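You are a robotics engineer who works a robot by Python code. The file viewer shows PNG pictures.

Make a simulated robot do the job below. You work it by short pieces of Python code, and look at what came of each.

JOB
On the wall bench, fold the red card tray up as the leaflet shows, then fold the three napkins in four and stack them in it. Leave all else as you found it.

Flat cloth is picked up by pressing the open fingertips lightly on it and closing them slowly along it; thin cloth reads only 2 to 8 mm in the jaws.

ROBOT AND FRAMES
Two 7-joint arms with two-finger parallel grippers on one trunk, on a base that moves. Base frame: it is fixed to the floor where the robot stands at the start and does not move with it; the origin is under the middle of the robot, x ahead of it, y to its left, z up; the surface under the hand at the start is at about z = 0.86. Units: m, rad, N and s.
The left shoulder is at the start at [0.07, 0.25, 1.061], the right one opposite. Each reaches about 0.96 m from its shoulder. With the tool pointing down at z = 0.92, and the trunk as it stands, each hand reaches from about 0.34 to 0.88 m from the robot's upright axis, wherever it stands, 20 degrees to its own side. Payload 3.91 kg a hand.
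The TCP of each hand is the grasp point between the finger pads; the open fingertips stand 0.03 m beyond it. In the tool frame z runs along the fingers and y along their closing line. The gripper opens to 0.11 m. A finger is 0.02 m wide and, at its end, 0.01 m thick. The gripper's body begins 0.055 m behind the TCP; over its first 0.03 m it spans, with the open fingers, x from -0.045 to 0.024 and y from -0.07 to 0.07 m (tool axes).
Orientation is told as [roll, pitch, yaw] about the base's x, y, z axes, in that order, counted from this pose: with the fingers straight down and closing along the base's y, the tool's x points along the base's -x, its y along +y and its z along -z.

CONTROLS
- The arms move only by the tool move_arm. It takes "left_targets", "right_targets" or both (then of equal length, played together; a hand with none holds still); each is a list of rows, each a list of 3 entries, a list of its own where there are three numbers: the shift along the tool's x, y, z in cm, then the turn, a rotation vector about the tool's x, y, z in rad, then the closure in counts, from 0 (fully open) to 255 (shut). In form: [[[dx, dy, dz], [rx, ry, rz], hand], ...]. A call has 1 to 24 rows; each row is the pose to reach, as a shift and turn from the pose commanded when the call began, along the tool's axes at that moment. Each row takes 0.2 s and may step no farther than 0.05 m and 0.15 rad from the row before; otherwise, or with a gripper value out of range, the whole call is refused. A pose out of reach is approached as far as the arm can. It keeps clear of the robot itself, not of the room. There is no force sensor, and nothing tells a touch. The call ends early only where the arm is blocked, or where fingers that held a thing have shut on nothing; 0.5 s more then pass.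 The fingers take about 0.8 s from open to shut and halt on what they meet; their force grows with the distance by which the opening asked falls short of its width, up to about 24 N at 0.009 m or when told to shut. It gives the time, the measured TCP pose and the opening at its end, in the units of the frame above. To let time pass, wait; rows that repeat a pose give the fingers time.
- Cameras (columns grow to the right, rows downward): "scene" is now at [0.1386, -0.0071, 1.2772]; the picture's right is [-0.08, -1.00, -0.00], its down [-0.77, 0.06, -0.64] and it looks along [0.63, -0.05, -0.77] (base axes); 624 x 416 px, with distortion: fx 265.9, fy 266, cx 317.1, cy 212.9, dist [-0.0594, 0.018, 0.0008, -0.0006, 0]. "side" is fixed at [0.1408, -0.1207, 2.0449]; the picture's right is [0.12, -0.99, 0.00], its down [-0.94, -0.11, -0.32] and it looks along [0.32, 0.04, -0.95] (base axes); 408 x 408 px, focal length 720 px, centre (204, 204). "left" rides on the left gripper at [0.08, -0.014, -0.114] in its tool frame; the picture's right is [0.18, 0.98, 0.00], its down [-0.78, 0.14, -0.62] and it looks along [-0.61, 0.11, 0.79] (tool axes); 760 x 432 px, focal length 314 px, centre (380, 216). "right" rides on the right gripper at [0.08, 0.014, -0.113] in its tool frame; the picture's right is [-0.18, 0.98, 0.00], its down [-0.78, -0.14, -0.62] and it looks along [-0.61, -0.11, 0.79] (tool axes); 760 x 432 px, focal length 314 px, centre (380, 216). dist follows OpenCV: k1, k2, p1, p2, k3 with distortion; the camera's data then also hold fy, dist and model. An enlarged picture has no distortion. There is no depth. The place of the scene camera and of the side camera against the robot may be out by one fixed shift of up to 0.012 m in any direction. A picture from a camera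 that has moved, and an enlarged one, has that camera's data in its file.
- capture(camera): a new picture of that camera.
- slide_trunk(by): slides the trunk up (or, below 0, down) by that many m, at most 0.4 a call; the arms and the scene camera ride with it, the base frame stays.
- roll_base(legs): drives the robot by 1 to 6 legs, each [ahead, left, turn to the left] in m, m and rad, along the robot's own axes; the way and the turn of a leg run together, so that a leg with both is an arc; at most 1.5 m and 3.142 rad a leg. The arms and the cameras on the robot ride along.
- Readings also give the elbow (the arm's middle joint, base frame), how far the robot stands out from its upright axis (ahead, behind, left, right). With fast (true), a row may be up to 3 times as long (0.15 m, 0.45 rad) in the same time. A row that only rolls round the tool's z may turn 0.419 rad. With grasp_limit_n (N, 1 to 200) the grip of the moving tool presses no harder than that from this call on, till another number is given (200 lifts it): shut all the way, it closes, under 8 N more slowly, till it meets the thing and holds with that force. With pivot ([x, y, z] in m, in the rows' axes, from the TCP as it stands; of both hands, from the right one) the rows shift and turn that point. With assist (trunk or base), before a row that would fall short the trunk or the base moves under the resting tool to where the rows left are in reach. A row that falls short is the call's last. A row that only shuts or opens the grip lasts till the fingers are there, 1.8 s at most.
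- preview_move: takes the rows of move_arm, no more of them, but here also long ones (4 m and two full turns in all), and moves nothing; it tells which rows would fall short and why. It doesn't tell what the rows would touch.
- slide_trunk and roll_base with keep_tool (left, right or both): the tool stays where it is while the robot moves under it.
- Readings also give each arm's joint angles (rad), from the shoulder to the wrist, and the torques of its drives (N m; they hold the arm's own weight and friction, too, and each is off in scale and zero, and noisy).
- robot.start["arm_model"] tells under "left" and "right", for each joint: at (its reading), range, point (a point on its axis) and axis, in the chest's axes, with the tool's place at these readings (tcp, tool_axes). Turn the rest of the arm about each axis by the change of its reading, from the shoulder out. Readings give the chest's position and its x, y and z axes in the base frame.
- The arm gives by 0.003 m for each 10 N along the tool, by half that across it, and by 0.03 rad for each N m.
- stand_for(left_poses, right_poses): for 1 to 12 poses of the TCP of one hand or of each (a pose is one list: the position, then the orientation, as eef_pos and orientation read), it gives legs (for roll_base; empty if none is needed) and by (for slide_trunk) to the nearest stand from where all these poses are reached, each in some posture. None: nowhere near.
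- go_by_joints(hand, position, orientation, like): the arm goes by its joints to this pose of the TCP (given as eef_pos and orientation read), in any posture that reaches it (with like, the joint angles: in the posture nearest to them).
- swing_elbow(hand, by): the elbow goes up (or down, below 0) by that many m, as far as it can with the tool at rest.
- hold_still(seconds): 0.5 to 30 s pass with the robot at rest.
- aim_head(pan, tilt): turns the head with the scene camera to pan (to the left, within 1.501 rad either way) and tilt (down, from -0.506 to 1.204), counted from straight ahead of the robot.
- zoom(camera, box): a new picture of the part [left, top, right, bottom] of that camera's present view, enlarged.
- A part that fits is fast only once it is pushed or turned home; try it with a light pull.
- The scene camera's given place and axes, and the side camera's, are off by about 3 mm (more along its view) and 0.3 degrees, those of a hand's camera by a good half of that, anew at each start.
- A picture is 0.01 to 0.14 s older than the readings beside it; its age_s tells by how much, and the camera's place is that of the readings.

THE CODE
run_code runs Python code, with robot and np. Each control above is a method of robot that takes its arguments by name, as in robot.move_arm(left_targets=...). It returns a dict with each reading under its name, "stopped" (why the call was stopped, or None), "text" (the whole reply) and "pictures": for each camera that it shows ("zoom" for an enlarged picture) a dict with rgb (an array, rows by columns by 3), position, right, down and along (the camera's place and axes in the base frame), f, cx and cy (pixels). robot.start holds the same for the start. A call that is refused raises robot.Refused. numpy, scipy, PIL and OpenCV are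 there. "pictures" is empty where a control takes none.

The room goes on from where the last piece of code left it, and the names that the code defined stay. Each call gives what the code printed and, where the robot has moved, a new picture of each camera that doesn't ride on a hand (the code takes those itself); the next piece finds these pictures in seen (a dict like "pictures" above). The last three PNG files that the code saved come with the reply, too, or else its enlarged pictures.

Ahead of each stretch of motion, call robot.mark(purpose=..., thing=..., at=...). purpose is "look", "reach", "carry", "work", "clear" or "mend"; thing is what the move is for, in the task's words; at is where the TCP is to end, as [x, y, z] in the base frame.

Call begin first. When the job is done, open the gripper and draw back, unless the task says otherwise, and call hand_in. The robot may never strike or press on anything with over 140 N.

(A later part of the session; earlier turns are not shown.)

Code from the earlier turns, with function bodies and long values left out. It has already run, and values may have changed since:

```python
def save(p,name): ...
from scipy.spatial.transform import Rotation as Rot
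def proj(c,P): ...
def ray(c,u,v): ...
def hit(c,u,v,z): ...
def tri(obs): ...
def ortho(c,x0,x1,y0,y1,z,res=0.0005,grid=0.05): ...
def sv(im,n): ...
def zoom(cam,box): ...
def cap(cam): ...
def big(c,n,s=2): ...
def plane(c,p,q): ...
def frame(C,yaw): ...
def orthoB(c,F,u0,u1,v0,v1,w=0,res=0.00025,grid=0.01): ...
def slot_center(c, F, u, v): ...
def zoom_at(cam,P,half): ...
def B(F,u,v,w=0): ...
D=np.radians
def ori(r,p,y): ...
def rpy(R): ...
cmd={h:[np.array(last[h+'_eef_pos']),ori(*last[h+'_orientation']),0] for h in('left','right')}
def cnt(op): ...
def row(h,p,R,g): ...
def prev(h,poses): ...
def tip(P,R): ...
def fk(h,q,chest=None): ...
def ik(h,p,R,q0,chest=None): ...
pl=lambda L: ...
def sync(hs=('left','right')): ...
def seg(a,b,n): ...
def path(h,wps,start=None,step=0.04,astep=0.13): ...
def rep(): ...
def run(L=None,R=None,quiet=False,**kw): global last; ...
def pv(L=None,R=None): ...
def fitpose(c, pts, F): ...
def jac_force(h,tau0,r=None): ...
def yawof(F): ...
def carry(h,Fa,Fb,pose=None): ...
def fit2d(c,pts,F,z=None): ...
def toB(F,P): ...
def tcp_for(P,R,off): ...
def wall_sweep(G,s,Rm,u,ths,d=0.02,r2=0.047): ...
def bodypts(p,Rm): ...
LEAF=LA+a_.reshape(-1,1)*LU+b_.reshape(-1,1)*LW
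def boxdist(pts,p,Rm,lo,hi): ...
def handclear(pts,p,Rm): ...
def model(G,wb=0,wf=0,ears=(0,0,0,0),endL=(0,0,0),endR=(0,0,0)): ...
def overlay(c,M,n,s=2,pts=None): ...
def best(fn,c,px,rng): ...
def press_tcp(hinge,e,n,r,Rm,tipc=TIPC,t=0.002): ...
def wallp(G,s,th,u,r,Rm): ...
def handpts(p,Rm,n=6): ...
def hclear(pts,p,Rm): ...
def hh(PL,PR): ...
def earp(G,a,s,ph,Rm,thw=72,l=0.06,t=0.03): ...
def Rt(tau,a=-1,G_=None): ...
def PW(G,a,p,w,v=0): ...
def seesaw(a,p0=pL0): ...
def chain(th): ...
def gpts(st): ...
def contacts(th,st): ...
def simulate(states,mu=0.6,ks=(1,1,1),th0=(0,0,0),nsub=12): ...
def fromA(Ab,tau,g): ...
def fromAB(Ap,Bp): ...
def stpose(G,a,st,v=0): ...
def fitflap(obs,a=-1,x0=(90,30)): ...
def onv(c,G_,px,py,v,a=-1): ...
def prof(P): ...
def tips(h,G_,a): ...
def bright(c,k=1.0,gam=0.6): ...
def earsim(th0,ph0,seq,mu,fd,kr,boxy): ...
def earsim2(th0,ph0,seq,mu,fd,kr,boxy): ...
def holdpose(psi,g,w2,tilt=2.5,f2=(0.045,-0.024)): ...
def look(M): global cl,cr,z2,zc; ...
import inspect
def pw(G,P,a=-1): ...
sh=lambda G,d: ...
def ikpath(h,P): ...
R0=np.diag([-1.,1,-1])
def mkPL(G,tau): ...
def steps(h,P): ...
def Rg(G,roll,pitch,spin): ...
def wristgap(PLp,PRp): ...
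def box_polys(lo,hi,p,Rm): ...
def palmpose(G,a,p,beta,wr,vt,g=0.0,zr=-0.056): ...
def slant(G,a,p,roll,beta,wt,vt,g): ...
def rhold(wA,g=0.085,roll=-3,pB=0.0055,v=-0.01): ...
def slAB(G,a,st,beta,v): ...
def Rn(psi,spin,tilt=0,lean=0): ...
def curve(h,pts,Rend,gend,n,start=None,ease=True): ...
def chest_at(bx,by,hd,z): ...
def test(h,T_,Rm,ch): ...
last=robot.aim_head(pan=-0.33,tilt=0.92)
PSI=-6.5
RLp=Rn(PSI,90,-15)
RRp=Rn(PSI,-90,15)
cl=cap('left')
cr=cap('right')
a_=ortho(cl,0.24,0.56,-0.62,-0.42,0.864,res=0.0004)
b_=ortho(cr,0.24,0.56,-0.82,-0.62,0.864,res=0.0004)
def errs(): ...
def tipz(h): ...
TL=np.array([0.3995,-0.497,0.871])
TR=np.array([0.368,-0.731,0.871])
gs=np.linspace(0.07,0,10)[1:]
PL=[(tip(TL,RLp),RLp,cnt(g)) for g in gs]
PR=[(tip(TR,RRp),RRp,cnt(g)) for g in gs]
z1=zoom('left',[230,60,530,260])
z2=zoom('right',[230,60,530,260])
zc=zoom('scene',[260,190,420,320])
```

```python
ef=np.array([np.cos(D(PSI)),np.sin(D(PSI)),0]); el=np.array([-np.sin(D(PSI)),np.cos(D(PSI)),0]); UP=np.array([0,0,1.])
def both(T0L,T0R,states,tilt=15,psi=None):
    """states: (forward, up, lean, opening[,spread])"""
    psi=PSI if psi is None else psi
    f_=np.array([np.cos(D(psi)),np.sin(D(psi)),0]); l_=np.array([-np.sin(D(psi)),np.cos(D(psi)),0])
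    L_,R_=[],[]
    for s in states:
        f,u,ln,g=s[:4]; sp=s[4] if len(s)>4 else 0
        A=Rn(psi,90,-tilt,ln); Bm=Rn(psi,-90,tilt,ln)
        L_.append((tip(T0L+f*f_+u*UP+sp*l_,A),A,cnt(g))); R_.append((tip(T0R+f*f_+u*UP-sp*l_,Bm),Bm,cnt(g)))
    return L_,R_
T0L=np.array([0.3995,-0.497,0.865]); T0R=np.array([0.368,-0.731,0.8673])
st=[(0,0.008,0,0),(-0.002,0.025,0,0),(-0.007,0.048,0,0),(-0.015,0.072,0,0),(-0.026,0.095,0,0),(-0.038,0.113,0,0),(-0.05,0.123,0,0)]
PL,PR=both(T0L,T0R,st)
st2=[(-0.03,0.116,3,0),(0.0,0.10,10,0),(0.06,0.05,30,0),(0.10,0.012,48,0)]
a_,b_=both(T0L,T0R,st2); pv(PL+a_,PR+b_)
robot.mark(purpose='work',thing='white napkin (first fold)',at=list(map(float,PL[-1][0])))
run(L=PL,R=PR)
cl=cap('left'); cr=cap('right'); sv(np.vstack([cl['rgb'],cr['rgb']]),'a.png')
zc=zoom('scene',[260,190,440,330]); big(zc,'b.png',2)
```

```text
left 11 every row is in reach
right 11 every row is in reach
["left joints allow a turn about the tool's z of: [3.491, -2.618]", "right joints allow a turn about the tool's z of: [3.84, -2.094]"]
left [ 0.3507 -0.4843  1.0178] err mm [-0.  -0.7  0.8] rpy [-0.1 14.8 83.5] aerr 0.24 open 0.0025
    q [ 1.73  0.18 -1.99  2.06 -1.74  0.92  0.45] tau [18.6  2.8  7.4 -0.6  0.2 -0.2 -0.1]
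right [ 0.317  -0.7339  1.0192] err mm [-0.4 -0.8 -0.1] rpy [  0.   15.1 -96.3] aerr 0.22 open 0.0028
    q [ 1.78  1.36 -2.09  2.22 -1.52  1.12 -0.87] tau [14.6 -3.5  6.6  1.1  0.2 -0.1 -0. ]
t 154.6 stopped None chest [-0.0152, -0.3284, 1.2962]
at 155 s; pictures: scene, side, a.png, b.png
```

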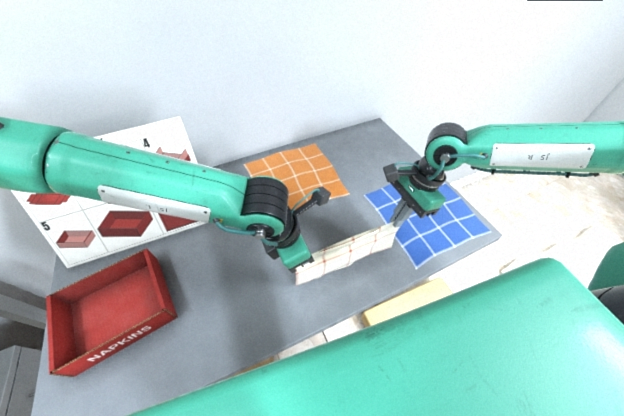

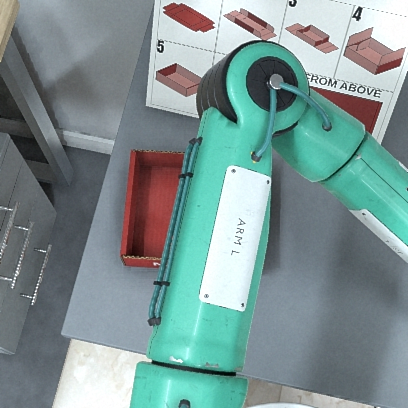

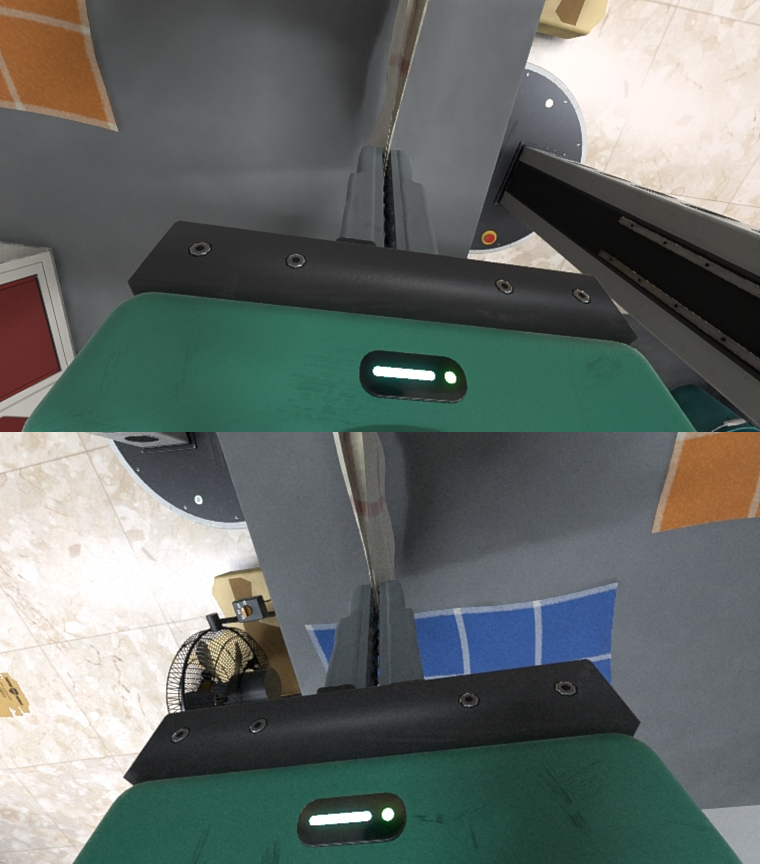

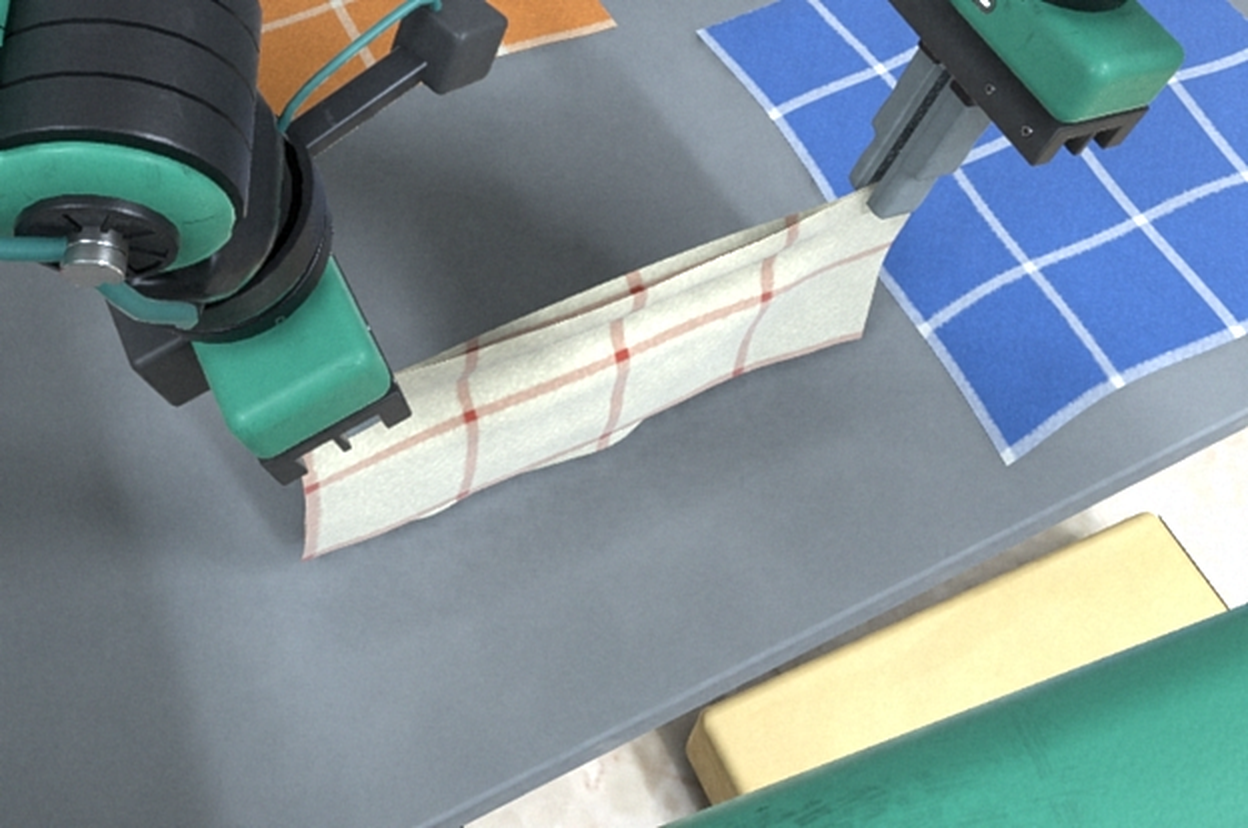

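```python
def hit_plane(c,u,v,P0,n):
    o=c['position']; d_=hit(c,u,v,o[2]-1)-o; return o+d_*((P0-o)@n)/(d_@n)
P0=T0L-0.05*ef+np.array([0.002,-0.003,0])
for nm,u_,v_ in(('br',862,337),('bl',305,557),('bm',603,447),('ridge mid',634,273)): print(nm,hit_plane(zc,u_/2,v_/2,P0,ef).round(3))
st=[(-0.035,0.116,2,0,0.001),(-0.015,0.104,7,0,0.0015),(0.007,0.087,14,0,0.0015),(0.028,0.068,21,0,0.0015),(0.047,0.048,28,0,0.0015),(0.064,0.031,35,0,0.0015),(0.078,0.019,42,0,0.0015),(0.087,0.013,48,0,0.0015),(0.089,0.012,49,0,0.001)]
PL,PR=both(T0L,T0R,st); print(steps('left',PL),hh(PL,PR).min())
run(L=PL,R=PR)
cl=cap('left'); cr=cap('right'); sv(np.vstack([cl['rgb'],cr['rgb']]),'a.png')
zc=zoom('scene',[250,160,430,320]); big(zc,'b.png',2)
```

```text
br [ 0.321 -0.761  0.842]
bl [ 0.355 -0.468  0.864]
bm [ 0.338 -0.616  0.844]
ridge mid [ 0.338 -0.614  0.999]
(np.float64(0.032), 0.122) 0.086
["left joints allow a turn about the tool's z of: [2.269, -4.014]", "right joints allow a turn about the tool's z of: [4.363, -1.745]"]
left [ 0.5106 -0.5014  0.896 ] err mm [-0.  -0.6 -0. ] rpy [50.   9.9 95. ] aerr 0.15 open 0.0025
    q [ 1.23  0.05 -1.78  0.86 -0.85  1.52 -0.68] tau [25.6  0.9  6.3 -0.6  0.5  0.5 -0.3]
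right [ 0.4775 -0.7521  0.8975] err mm [ 0.3  0.2 -0.8] rpy [ -50.1    9.7 -108.1] aerr 0.21 open 0.0028
    q [ 1.38  0.55 -2.07  0.94 -0.87  1.75 -1.28] tau [34.7  3.1  4.5 -1.9 -0.2  0.5  0. ]
t 158.6 stopped None chest [-0.0129, -0.3282, 1.2963]
at 159 s; pictures: scene, side, a.png, b.png
```

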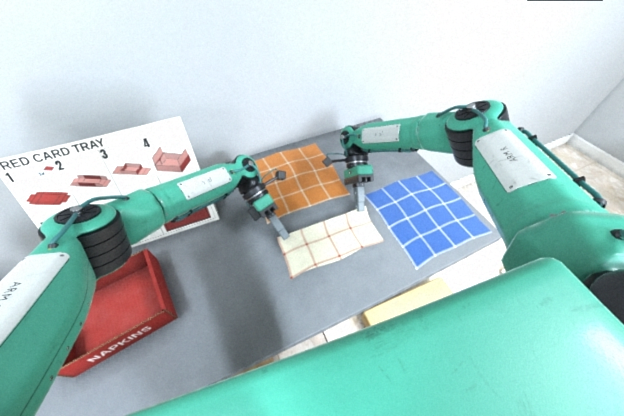

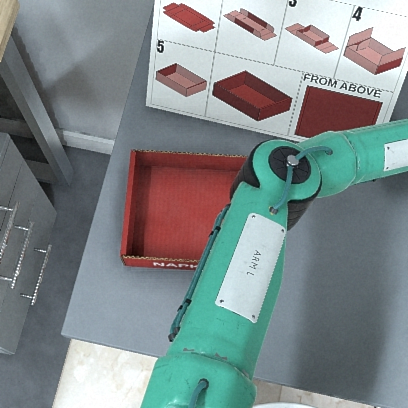

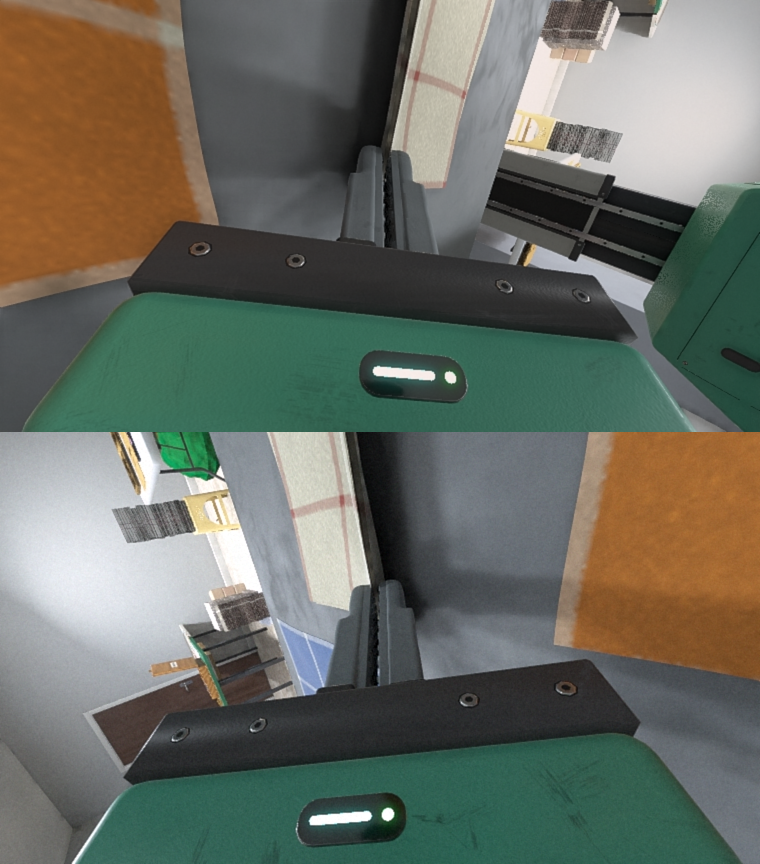

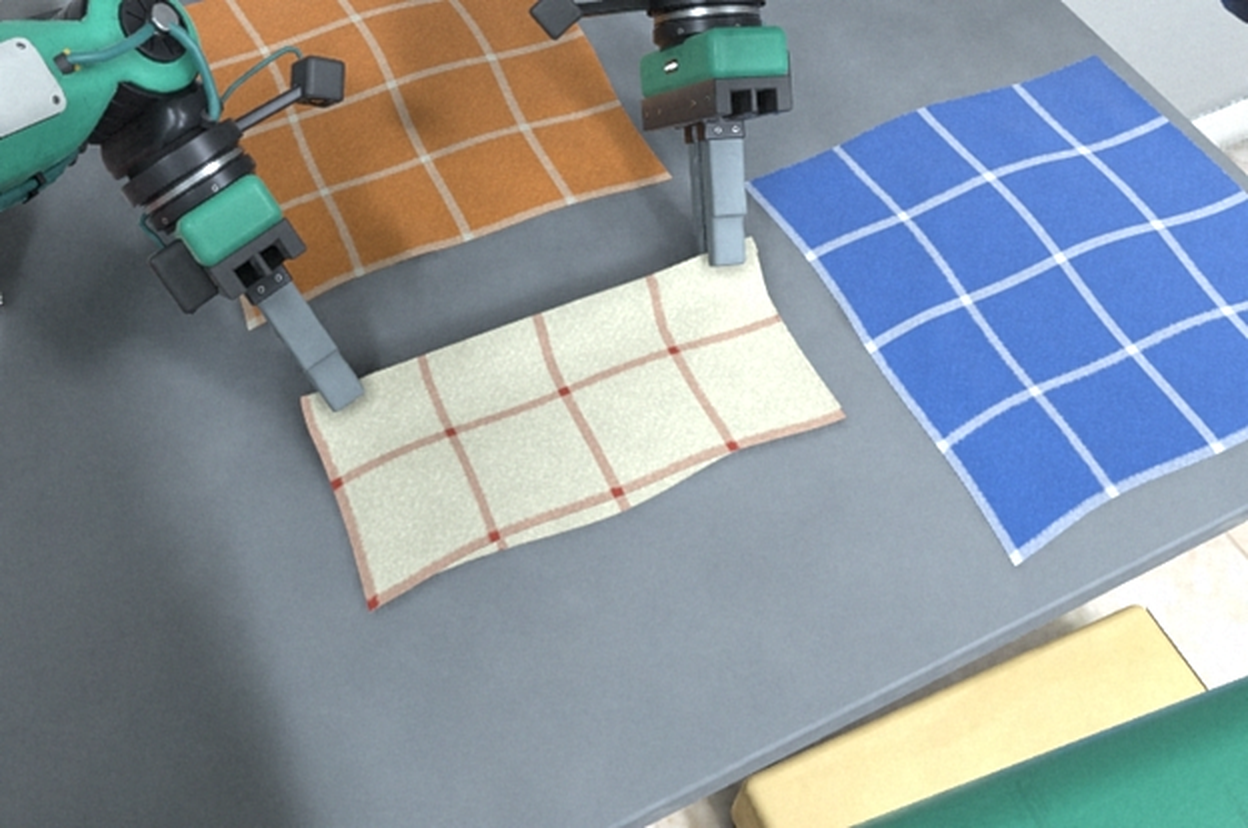

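```python
def chest_now(): return (np.array(last['chest position']),np.array(last['chest axes']).T)
def R2(psi,role,tilt,lean=0,h='left'):
    """role 'near' / 'far' along heading psi; tilt outward; lean>0 = towards the right"""
    A=Rot.from_euler('z',D(psi))*Rot.from_euler('x',D(lean))
    if role=='near': return (A*Rot.from_euler('y',D(-tilt))).as_matrix()@R0
    return (A*Rot.from_euler('y',D(tilt))*Rot.from_euler('z',np.pi)).as_matrix()@R0
def test2(h,T_,Rm,q7):
    q0=np.array([1.6,0.4,-2.1,1.7,-1.6,1.0,q7]); q,e,a=ik(h,tip(T_,Rm),Rm,q0); return (round(float(e),3),round(float(a),2)),q.round(2)
C_=np.array([0.47,-0.255,0.0])
for far in('left','right'):
    near='right' if far=='left' else 'left'; print('far =',far)
    for nm,c0,z_,tl,ln in(('strip',np.array([0.44,-0.62,0]),0.865,11,0),('over tray L',C_+0.075*el,1.05,7,0),('tray R end',C_-0.045*el,0.88,7,25),('tray L end',C_+0.045*el,0.88,7,-25)):
        print('  ',nm,test2(far,c0+0.06*ef+z_*UP,R2(PSI,'far',tl,ln),1.5),test2(near,c0-0.06*ef+z_*UP,R2(PSI,'near',tl,ln),-1.6))
a_=(tip(0.06*ef,R2(PSI,'far',7)),R2(PSI,'far',7),255); b_=(tip(-0.06*ef,R2(PSI,'near',7)),R2(PSI,'near',7),255); print(hh([a_],[b_]))
zn=zoom('scene',[250,170,410,300]); sv(ortho(zn,0.30,0.58,-0.80,-0.43,0.863,res=0.0004),'a.png')
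```

```text
far = left
   strip ((0.0, 0.0), array([ 1.35, -0.28, -1.92,  0.81, -1.34,  1.29,  1.16])) ((0.0, 0.0), array([ 1.59,  0.74, -2.28,  2.15, -2.22,  0.98, -1.58]))
   over tray L ((0.0, 0.0), array([ 1.88,  0.87, -2.04,  1.93, -1.35,  1.34,  1.07])) ((0.0, 0.0), array([ 1.81, -0.31, -1.82,  1.58, -1.46,  1.27, -1.38]))
   tray R end ((0.0, 0.0), array([ 1.61,  0.23, -2.22,  1.56, -1.47,  1.38,  1.41])) ((0.0, 0.0), array([ 1.34,  0.22, -1.96,  1.92, -2.19,  0.86, -1.28]))
   tray L end ((0.0, 0.0), array([ 1.43,  0.94, -1.97,  1.78, -1.32,  0.83,  0.71])) ((0.012, 0.06), array([ 0.97, -0.35, -1.6 ,  1.29, -2.31,  1.96, -1.65]))
far = right
   strip ((0.0, 0.0), array([ 1.53,  0.54, -2.09,  1.53, -1.42,  1.15,  0.83])) ((0.0, 0.0), array([ 1.5 , -0.29, -2.09,  1.45, -1.79,  1.13, -1.19]))
   over tray L ((0.0, 0.0), array([ 1.66, -0.34, -1.78,  1.03, -1.26,  1.45,  1.23])) ((0.0, 0.0), array([ 1.97,  1.02, -2.12,  2.45, -1.72,  1.27, -1.63]))
   tray R end ((0.0, 0.0), array([ 1.36,  0.15, -1.86,  1.41, -1.41,  0.88,  1.04])) ((0.0, 0.0), array([ 1.65,  0.16, -2.3 ,  2.01, -1.78,  1.34, -1.19]))
   tray L end ((0.034, 0.16), array([ 1.14, -0.35, -1.57,  0.94, -2.02,  1.75,  1.24])) ((0.0, 0.0), array([ 1.45,  1.12, -2.18,  2.25, -2.19,  0.63, -1.68]))
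[0.051]
at 159 s; pictures: a.png
```

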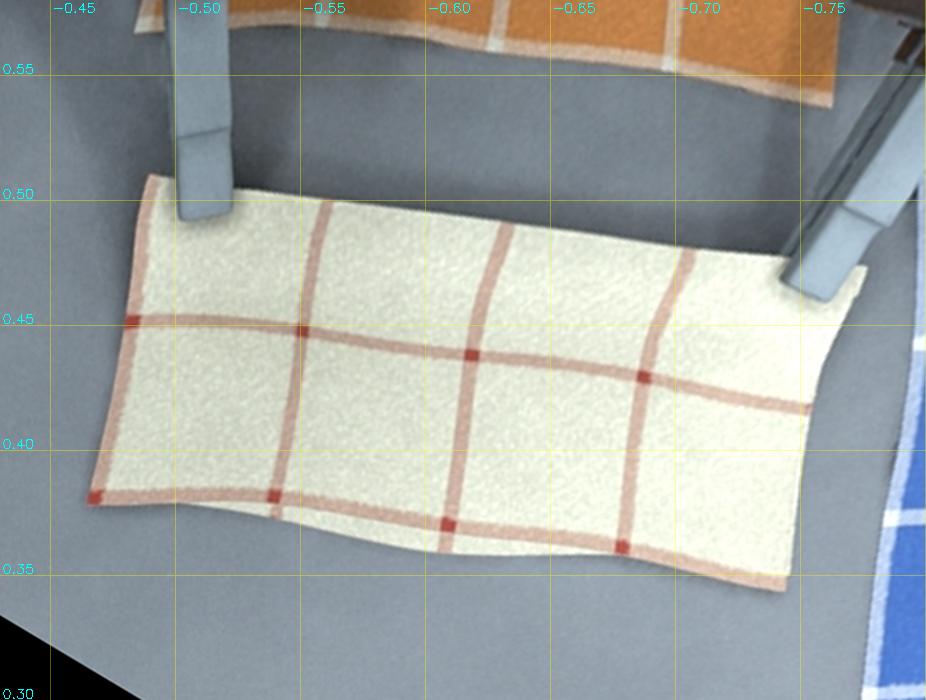

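```python
st=[(0.090,0.016,49,0.012,0.001),(0.094,0.022,49,0.018,0.002),(0.108,0.035,47,0.02,0.007),(0.120,0.052,41,0.03,0.012),(0.122,0.075,34,0.045,0.018)]
PL,PR=both(T0L,T0R,st); print(steps('left',PL))
robot.mark(purpose='clear',thing='white napkin',at=list(map(float,PL[-1][0])))
run(L=PL,R=PR)
zn=zoom('scene',[250,170,410,300]); big(zn,'b.png',2); sv(ortho(zn,0.30,0.58,-0.80,-0.43,0.863,res=0.0004),'a.png')
cl=cap('left'); cr=cap('right'); sv(np.vstack([cl['rgb'],cr['rgb']]),'c.png')
```

```text
(np.float64(0.026), 0.122)
["left joints allow a turn about the tool's z of: [2.443, -4.014]", "right joints allow a turn about the tool's z of: [4.363, -1.745]"]
left [ 0.5389 -0.4874  0.9645] err mm [-0.8 -0.4  0.5] rpy [34.9 12.2 92.1] aerr 0.22 open 0.0446
    q [ 1.4   0.18 -1.78  1.15 -0.97  1.36 -0.57] tau [25.7  1.4  7.8 -0.5  0.6 -0.2 -0. ]
right [ 0.501  -0.7735  0.966 ] err mm [-1.4 -1.3 -0.3] rpy [ -35.1   12.6 -105. ] aerr 0.29 open 0.0451
    q [ 1.55  0.69 -2.05  1.15 -0.94  1.6  -1.25] tau [33.8  0.4  6.4 -1.   0.5  0.3  0. ]
t 160.9 stopped None chest [-0.0127, -0.3284, 1.2964]
at 161 s; pictures: scene, side, b.png, a.png, c.png
```

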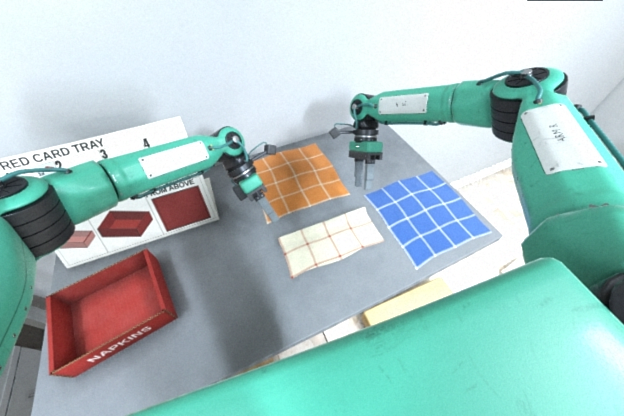

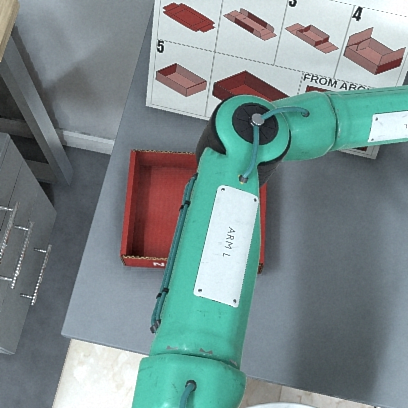

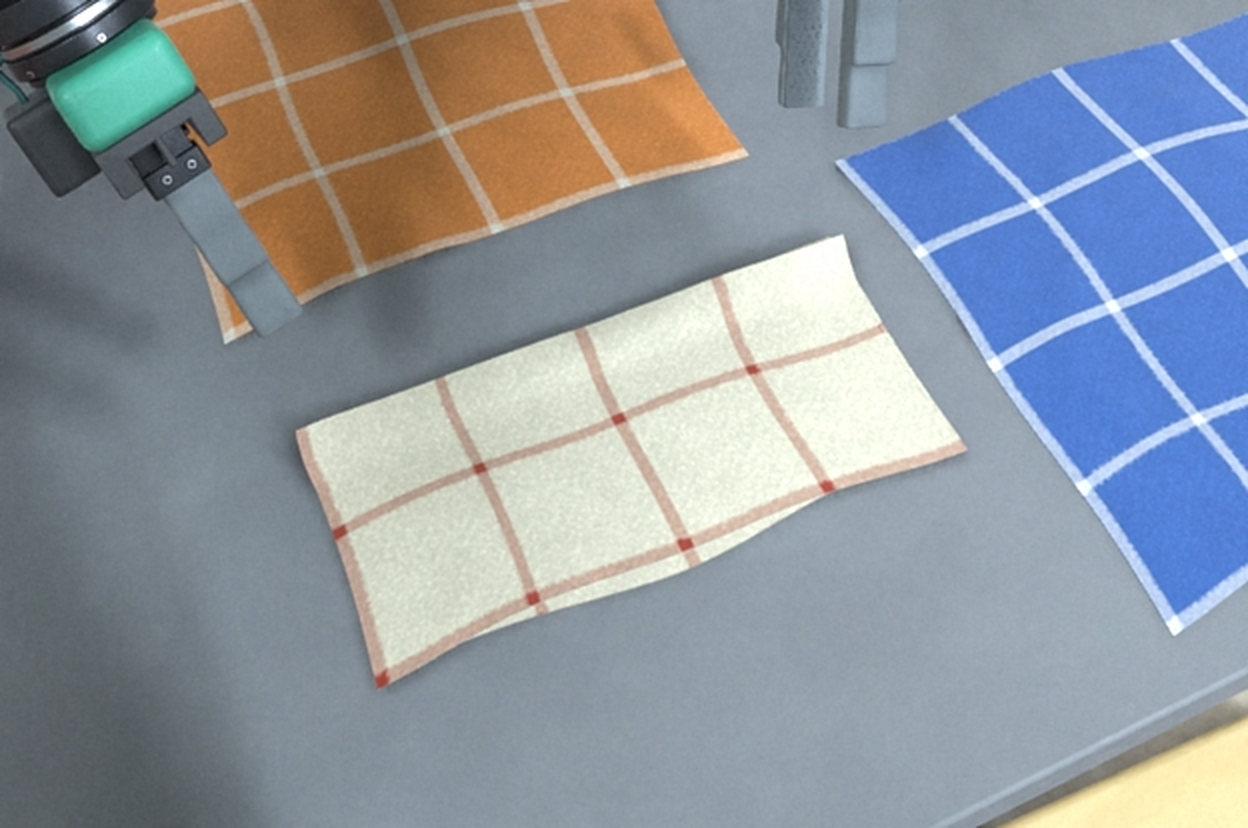

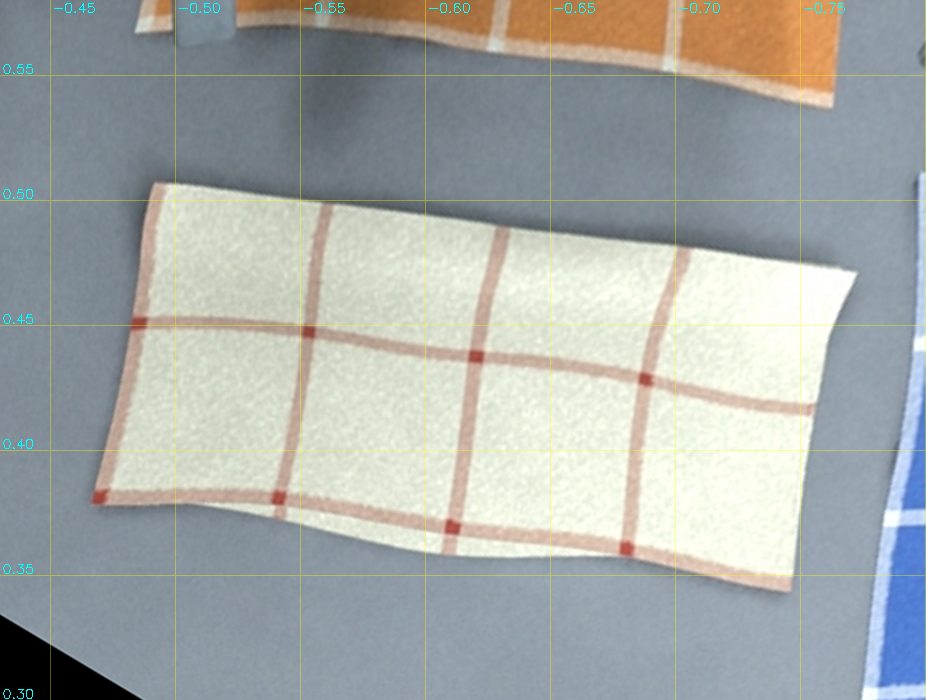

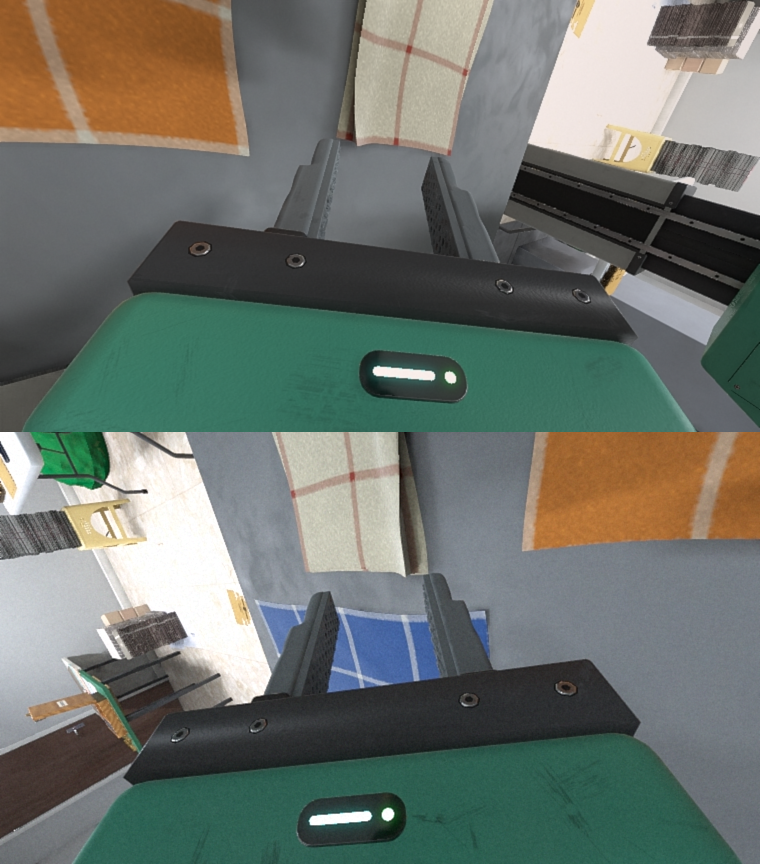

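```python
z1=zoom('left',[310,50,470,170]); z2=zoom('right',[290,50,460,170]); big(bright(z1,1,0.8),'a.png',2); big(bright(z2,1,0.8),'b.png',2)
print(z1['position'],z2['position'])
```

```text
[ 0.6174 -0.5438  1.0646] [ 0.5904 -0.7367  1.0659]
at 161 s; pictures: a.png, b.png
```

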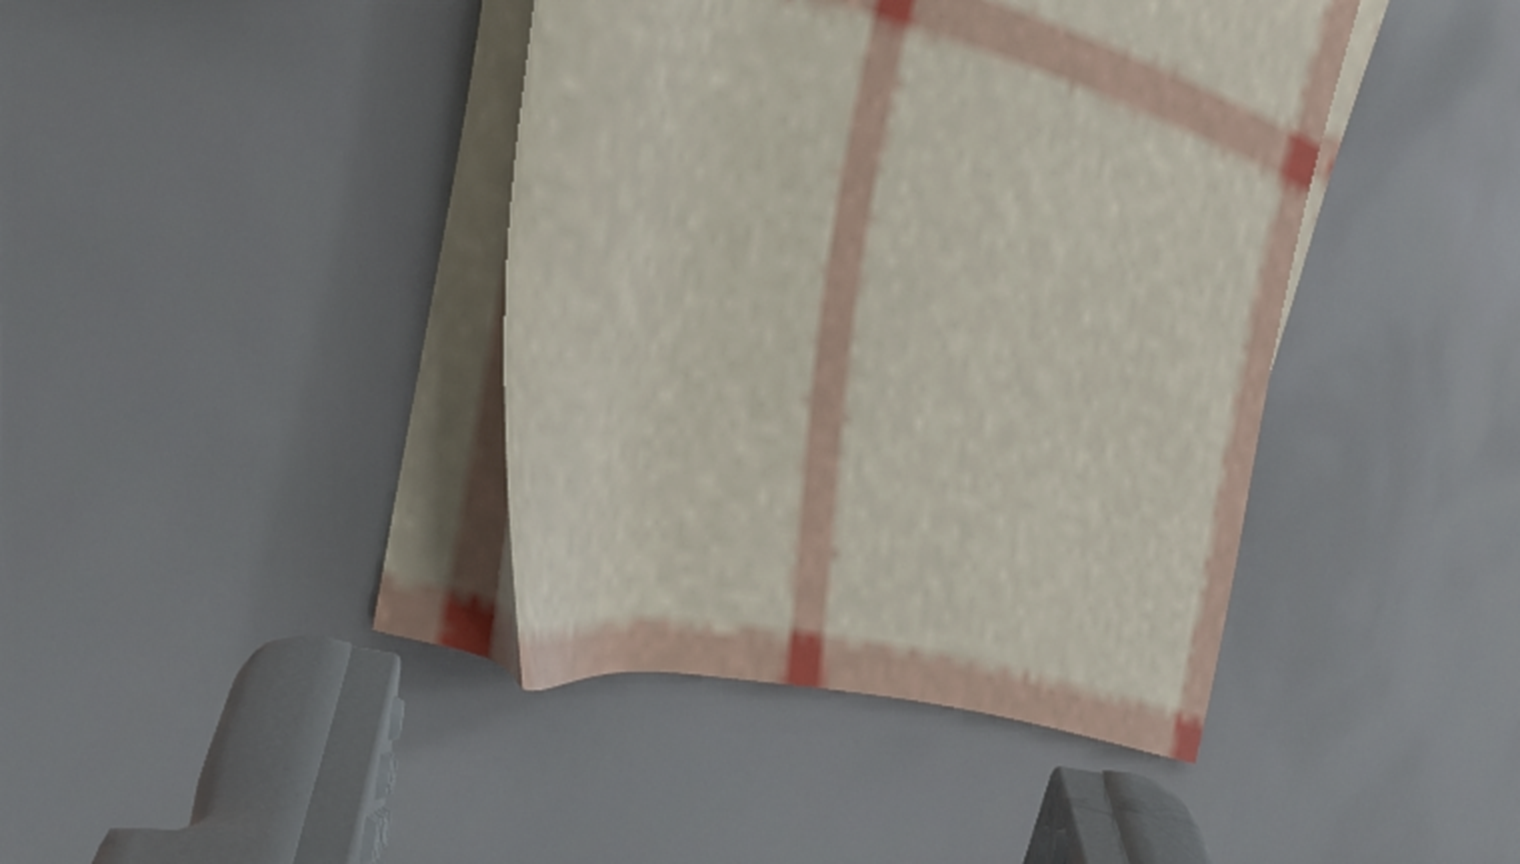

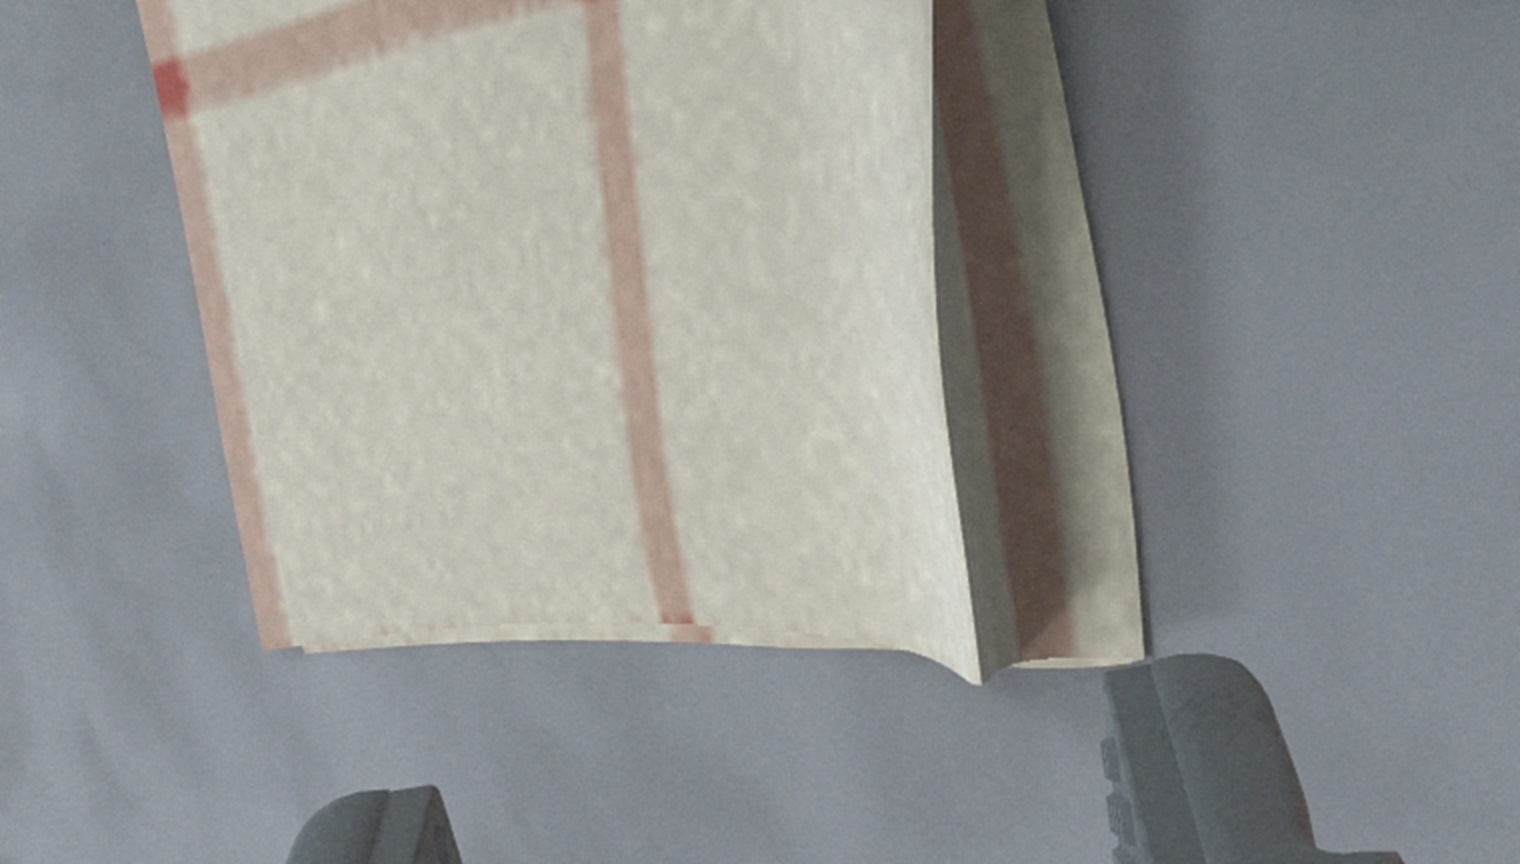

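```python
print('L fold corner',hit(z1,374/2,628/2,0.8635).round(4),'near corner',hit(z1,1196/2,762/2,0.864).round(4),'fold @top',hit(z1,482/2,0,0.8635).round(4))
print('R fold corner',hit(z2,1143/2,658/2,0.865).round(4),'near corner',hit(z2,261/2,650/2,0.866).round(4),'fold @top',hit(z2,1048/2,0,0.865).round(4))
print('peak R',tri(z2,(980/2,684/2),zn,(843/2,235/2)) if True else None)
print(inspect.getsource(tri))
```

```text
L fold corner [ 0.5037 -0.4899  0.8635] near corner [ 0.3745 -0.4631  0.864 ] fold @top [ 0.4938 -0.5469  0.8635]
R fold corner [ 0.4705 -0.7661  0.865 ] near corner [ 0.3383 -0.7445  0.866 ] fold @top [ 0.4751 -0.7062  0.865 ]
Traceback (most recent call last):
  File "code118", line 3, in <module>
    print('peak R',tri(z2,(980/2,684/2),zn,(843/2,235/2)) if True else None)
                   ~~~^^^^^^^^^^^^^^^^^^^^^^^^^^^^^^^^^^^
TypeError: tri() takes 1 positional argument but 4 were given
at 161 s; pictures: none, as the robot has not moved
```

```python
Gt0=frame([0.514,-0.064,0.864],D(2.1)); Gt1=frame([0.48,-0.265,0.864],D(PSI))
def trayhand(G,u,w,g=0.10):
    Rm=Rn(np.degrees(yawof(G)),90); return (tip(B(G,u,0,w),Rm),Rm,cnt(g))
a_=trayhand(Gt0,-0.068,0.085)
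PL=curve('left',[(0.53,-0.36,1.005),(0.52,-0.21,1.01),a_[0]],a_[1],a_[2],11)
PL+=path('left',[trayhand(Gt0,-0.070,0.052),trayhand(Gt0,-0.078,0.028),trayhand(Gt0,-0.092,0.026)],start=PL[-1])
n1=len(PL)
for i in range(1,11):
    t=i/10; e=t-0.6*np.sin(2*np.pi*t)/(2*np.pi)
    PL.append(trayhand(frame(Gt0[0]+(Gt1[0]-Gt0[0])*e,yawof(Gt0)+(yawof(Gt1)-yawof(Gt0))*min(1,e*1.2)),-0.096,0.026))
RN=R2(PSI,'near',10); RF=R2(PSI,'far',10)
TN=np.array([0.366,-0.607,0.915]); TF=np.array([0.472,-0.620,0.915])
PR=curve('right',[(0.44,-0.71,0.985),tip(TN,RN)],RN,cnt(0.07),16)
print(len(PL),steps('left',PL),steps('right',PR),hh(PL,PR).min(),min(handclear(LEAF,p,Rm) for p,Rm,g in PL)); pv(PL,PR)
print(np.array([toB(Gt0,p+0.03*Rm[:,2]) for p,Rm,g in PL[5:n1]]).round(3))
```

```text
24 (np.float64(0.043), 0.059) (np.float64(0.017), 0.113) 0.073 0.0878482627188616
left 24 every row is in reach
right 16 every row is in reach
[[-0.228 -0.006  0.123]
 [-0.186 -0.005  0.123]
 [-0.15  -0.004  0.117]
 [-0.118 -0.003  0.107]
 [-0.092 -0.002  0.096]
 [-0.068  0.     0.085]
 [-0.07   0.     0.052]
 [-0.078  0.     0.028]
 [-0.092  0.     0.026]]
at 161 s; pictures: scene, side
```

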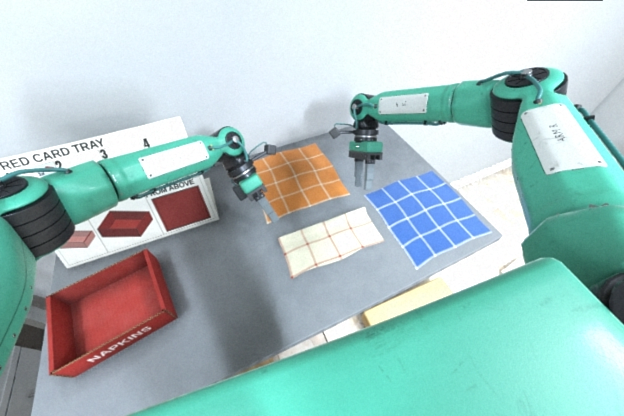

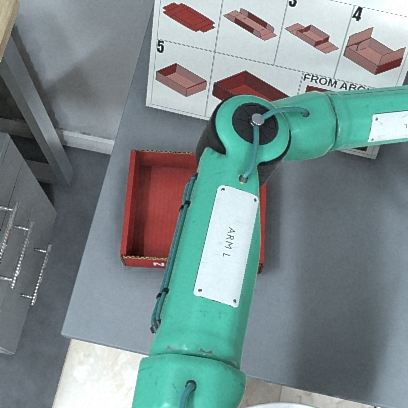

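```python
robot.mark(purpose='carry',thing='red card tray (nearer to the napkins)',at=list(map(float,PL[-1][0])))
run(L=PL,R=PR)
cr=cap('right'); sv(ortho(cr,0.30,0.58,-0.80,-0.43,0.866,res=0.0004),'a.png')
z2=zoom('side',[170,130,400,330]); overlay(z2,model(frame(Gt1[0]+np.array([0.002,-0.001,-0.002]),yawof(Gt1)),wb=90,wf=90,ears=(90,90,90,90),endL=(90,90,90),endR=(90,90,90)),'b.png',2)
cl=cap('left'); overlay(cl,model(Gt1,wb=90,wf=90,ears=(90,90,90,90),endL=(90,90,90),endR=(90,90,90)),'c.png',2)
```

```text
["left joints allow a turn about the tool's z of: [2.967, -2.967]", "right joints allow a turn about the tool's z of: [5.411, -1.571]"]
left [ 0.4693 -0.3607  0.9209] err mm [ 0.2 -0.3  0.9] rpy [-0.2 -0.2 83.7] aerr 0.35 open 0.1005
    q [ 1.54  0.42 -2.04  1.89 -1.77  1.13  0.05] tau [20.9  1.1  7.6  0.2  0.3 -0.3 -0.2]
right [ 0.3606 -0.6076  0.9438] err mm [-0.2 -1.2 -0.7] rpy [ 0.  -9.8 -6.4] aerr 0.22 open 0.0711
    q [ 1.64  0.8  -2.19  2.26 -2.12  1.09 -1.62] tau [22.6 -0.5  5.9  3.2 -0.1 -0.  -0. ]
t 166.7 stopped None chest [-0.0137, -0.3273, 1.2957]
at 167 s; pictures: scene, side, a.png, b.png, c.png
```

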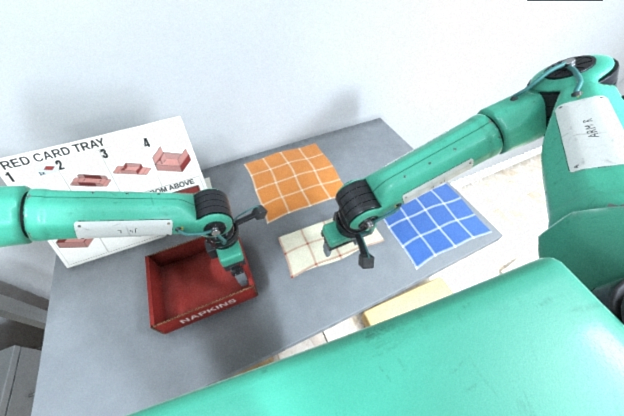

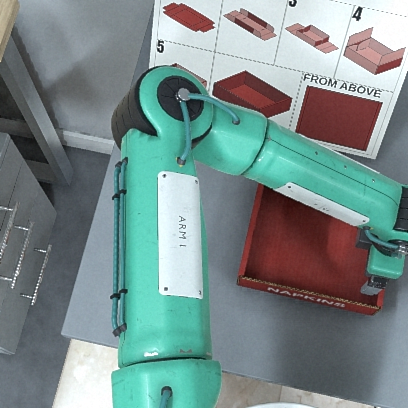

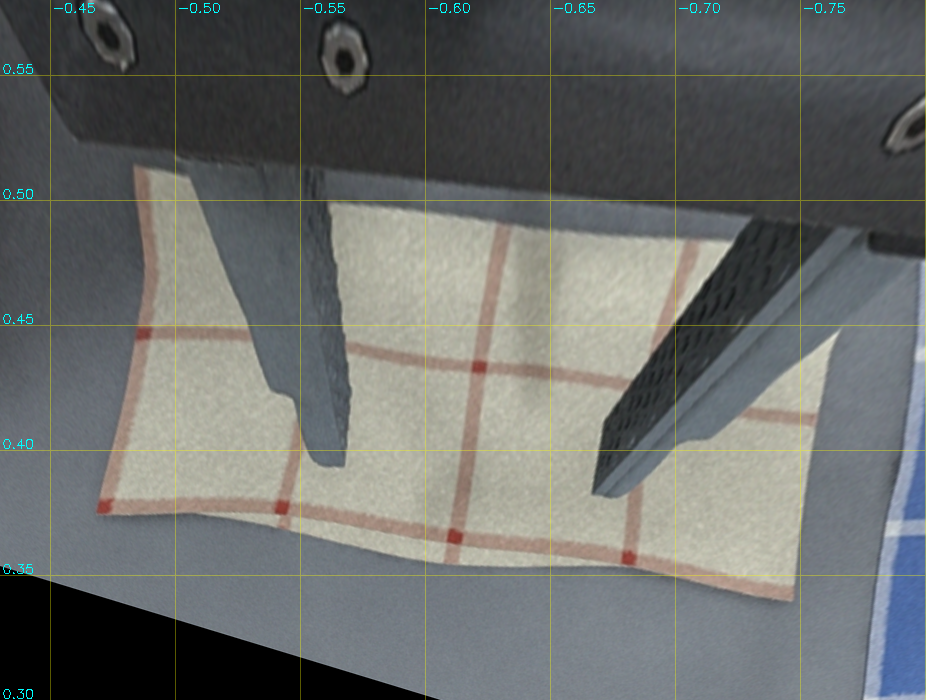

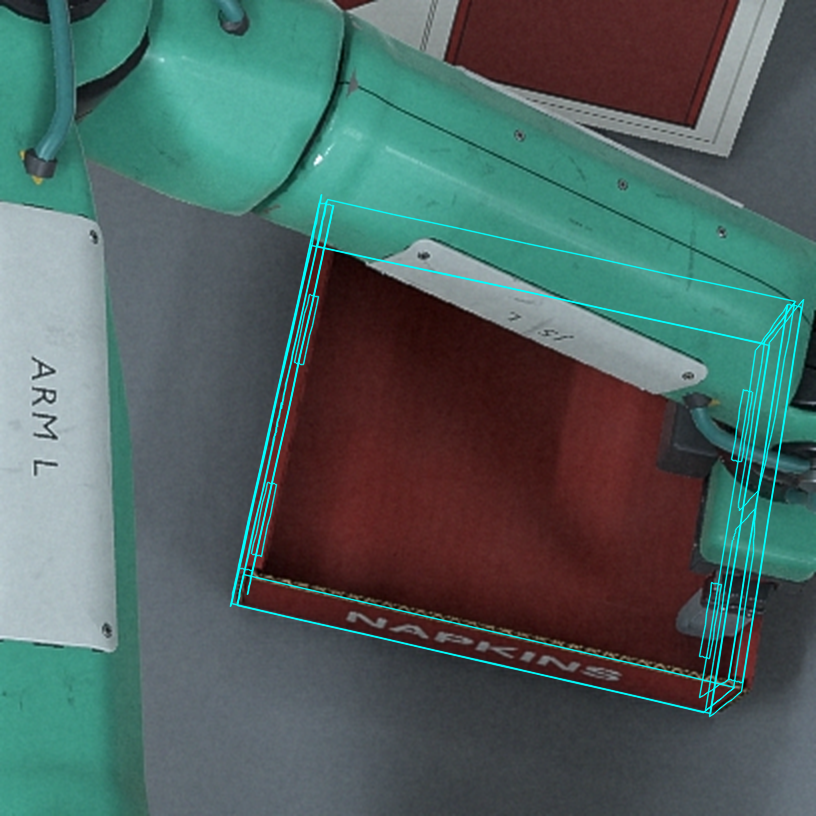

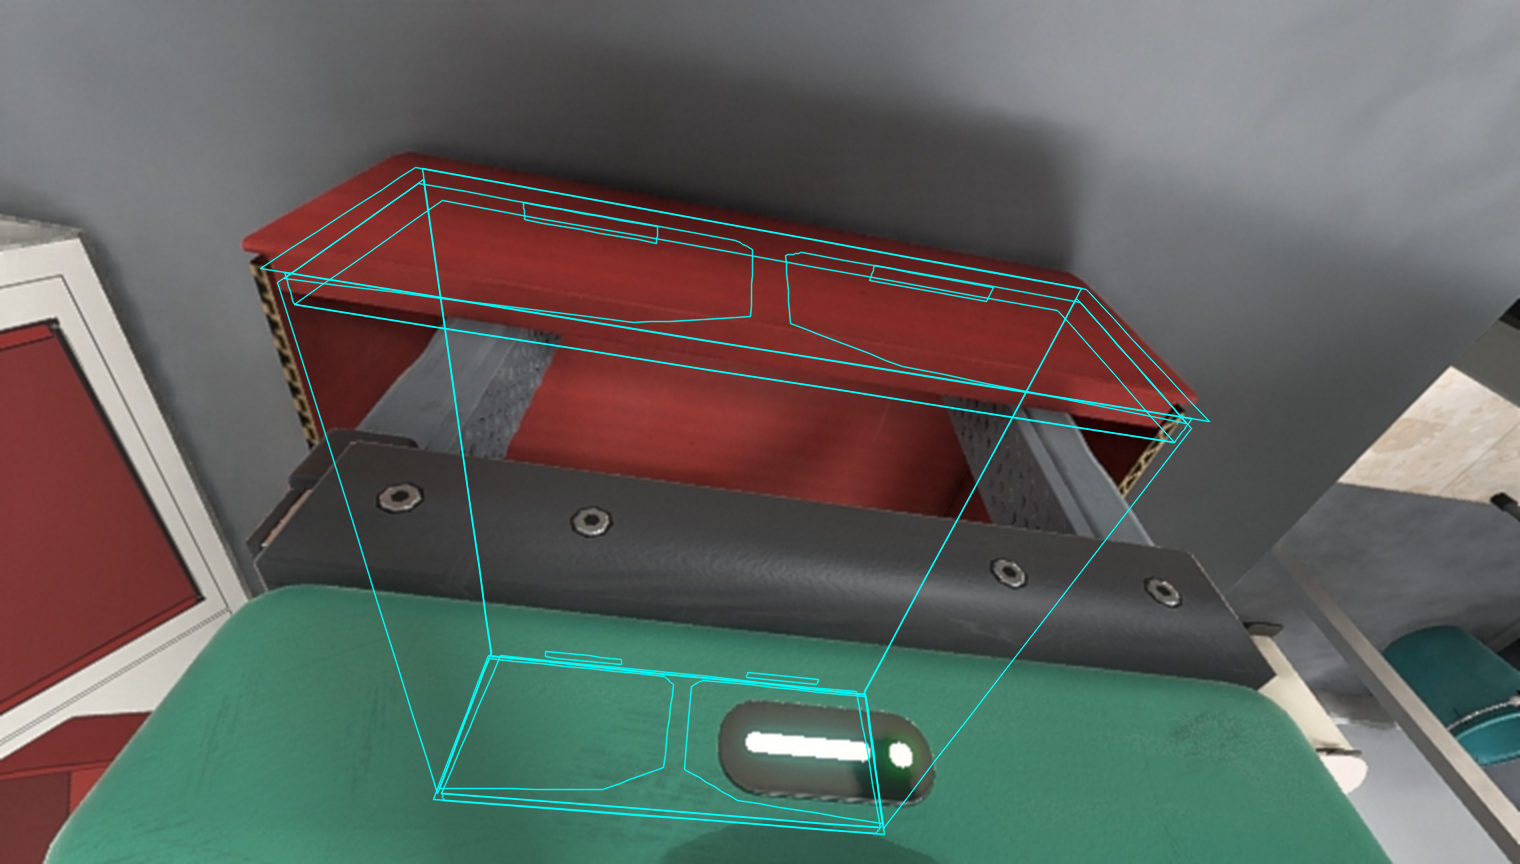

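```python
Gt=frame([0.483,-0.268,0.864],D(PSI))
PL=path('left',[trayhand(Gt1,-0.088,0.045),trayhand(Gt1,-0.088,0.080)])
TF=np.array([0.473,-0.621,0.905]); TN=np.array([0.3665,-0.609,0.905])
PL+=curve('left',[(0.485,-0.43,0.995),(0.492,-0.55,0.975),tip(TF,RF)],RF,cnt(0.07),12,start=PL[-1])
PR=[tuple(cmd['right'])]*(len(PL)-2)+path('right',[(tip(TN,RN),RN,cnt(0.07))],step=0.006)
print(len(PL),len(PR),steps('left',PL),hh(PL,PR)); pv(PL,PR)
print(np.array([toB(Gt,p+0.03*Rm[:,2]) for p,Rm,g in PL[:8]]).round(3))
```

```text
14 14 (np.float64(0.035), 0.132) [0.081 0.083 0.074 0.078 0.091 0.066 0.053 0.038 0.022 0.027 0.032 0.036
 0.041 0.048]
left 14 every row is in reach
right 14 every row is in reach
[[-0.085 -0.003  0.045]
 [-0.085 -0.003  0.08 ]
 [-0.102  0.002  0.086]
 [-0.119  0.007  0.092]
 [-0.14   0.013  0.098]
 [-0.164  0.02   0.101]
 [-0.191  0.026  0.102]
 [-0.22   0.032  0.099]]
at 167 s; pictures: scene, side
```

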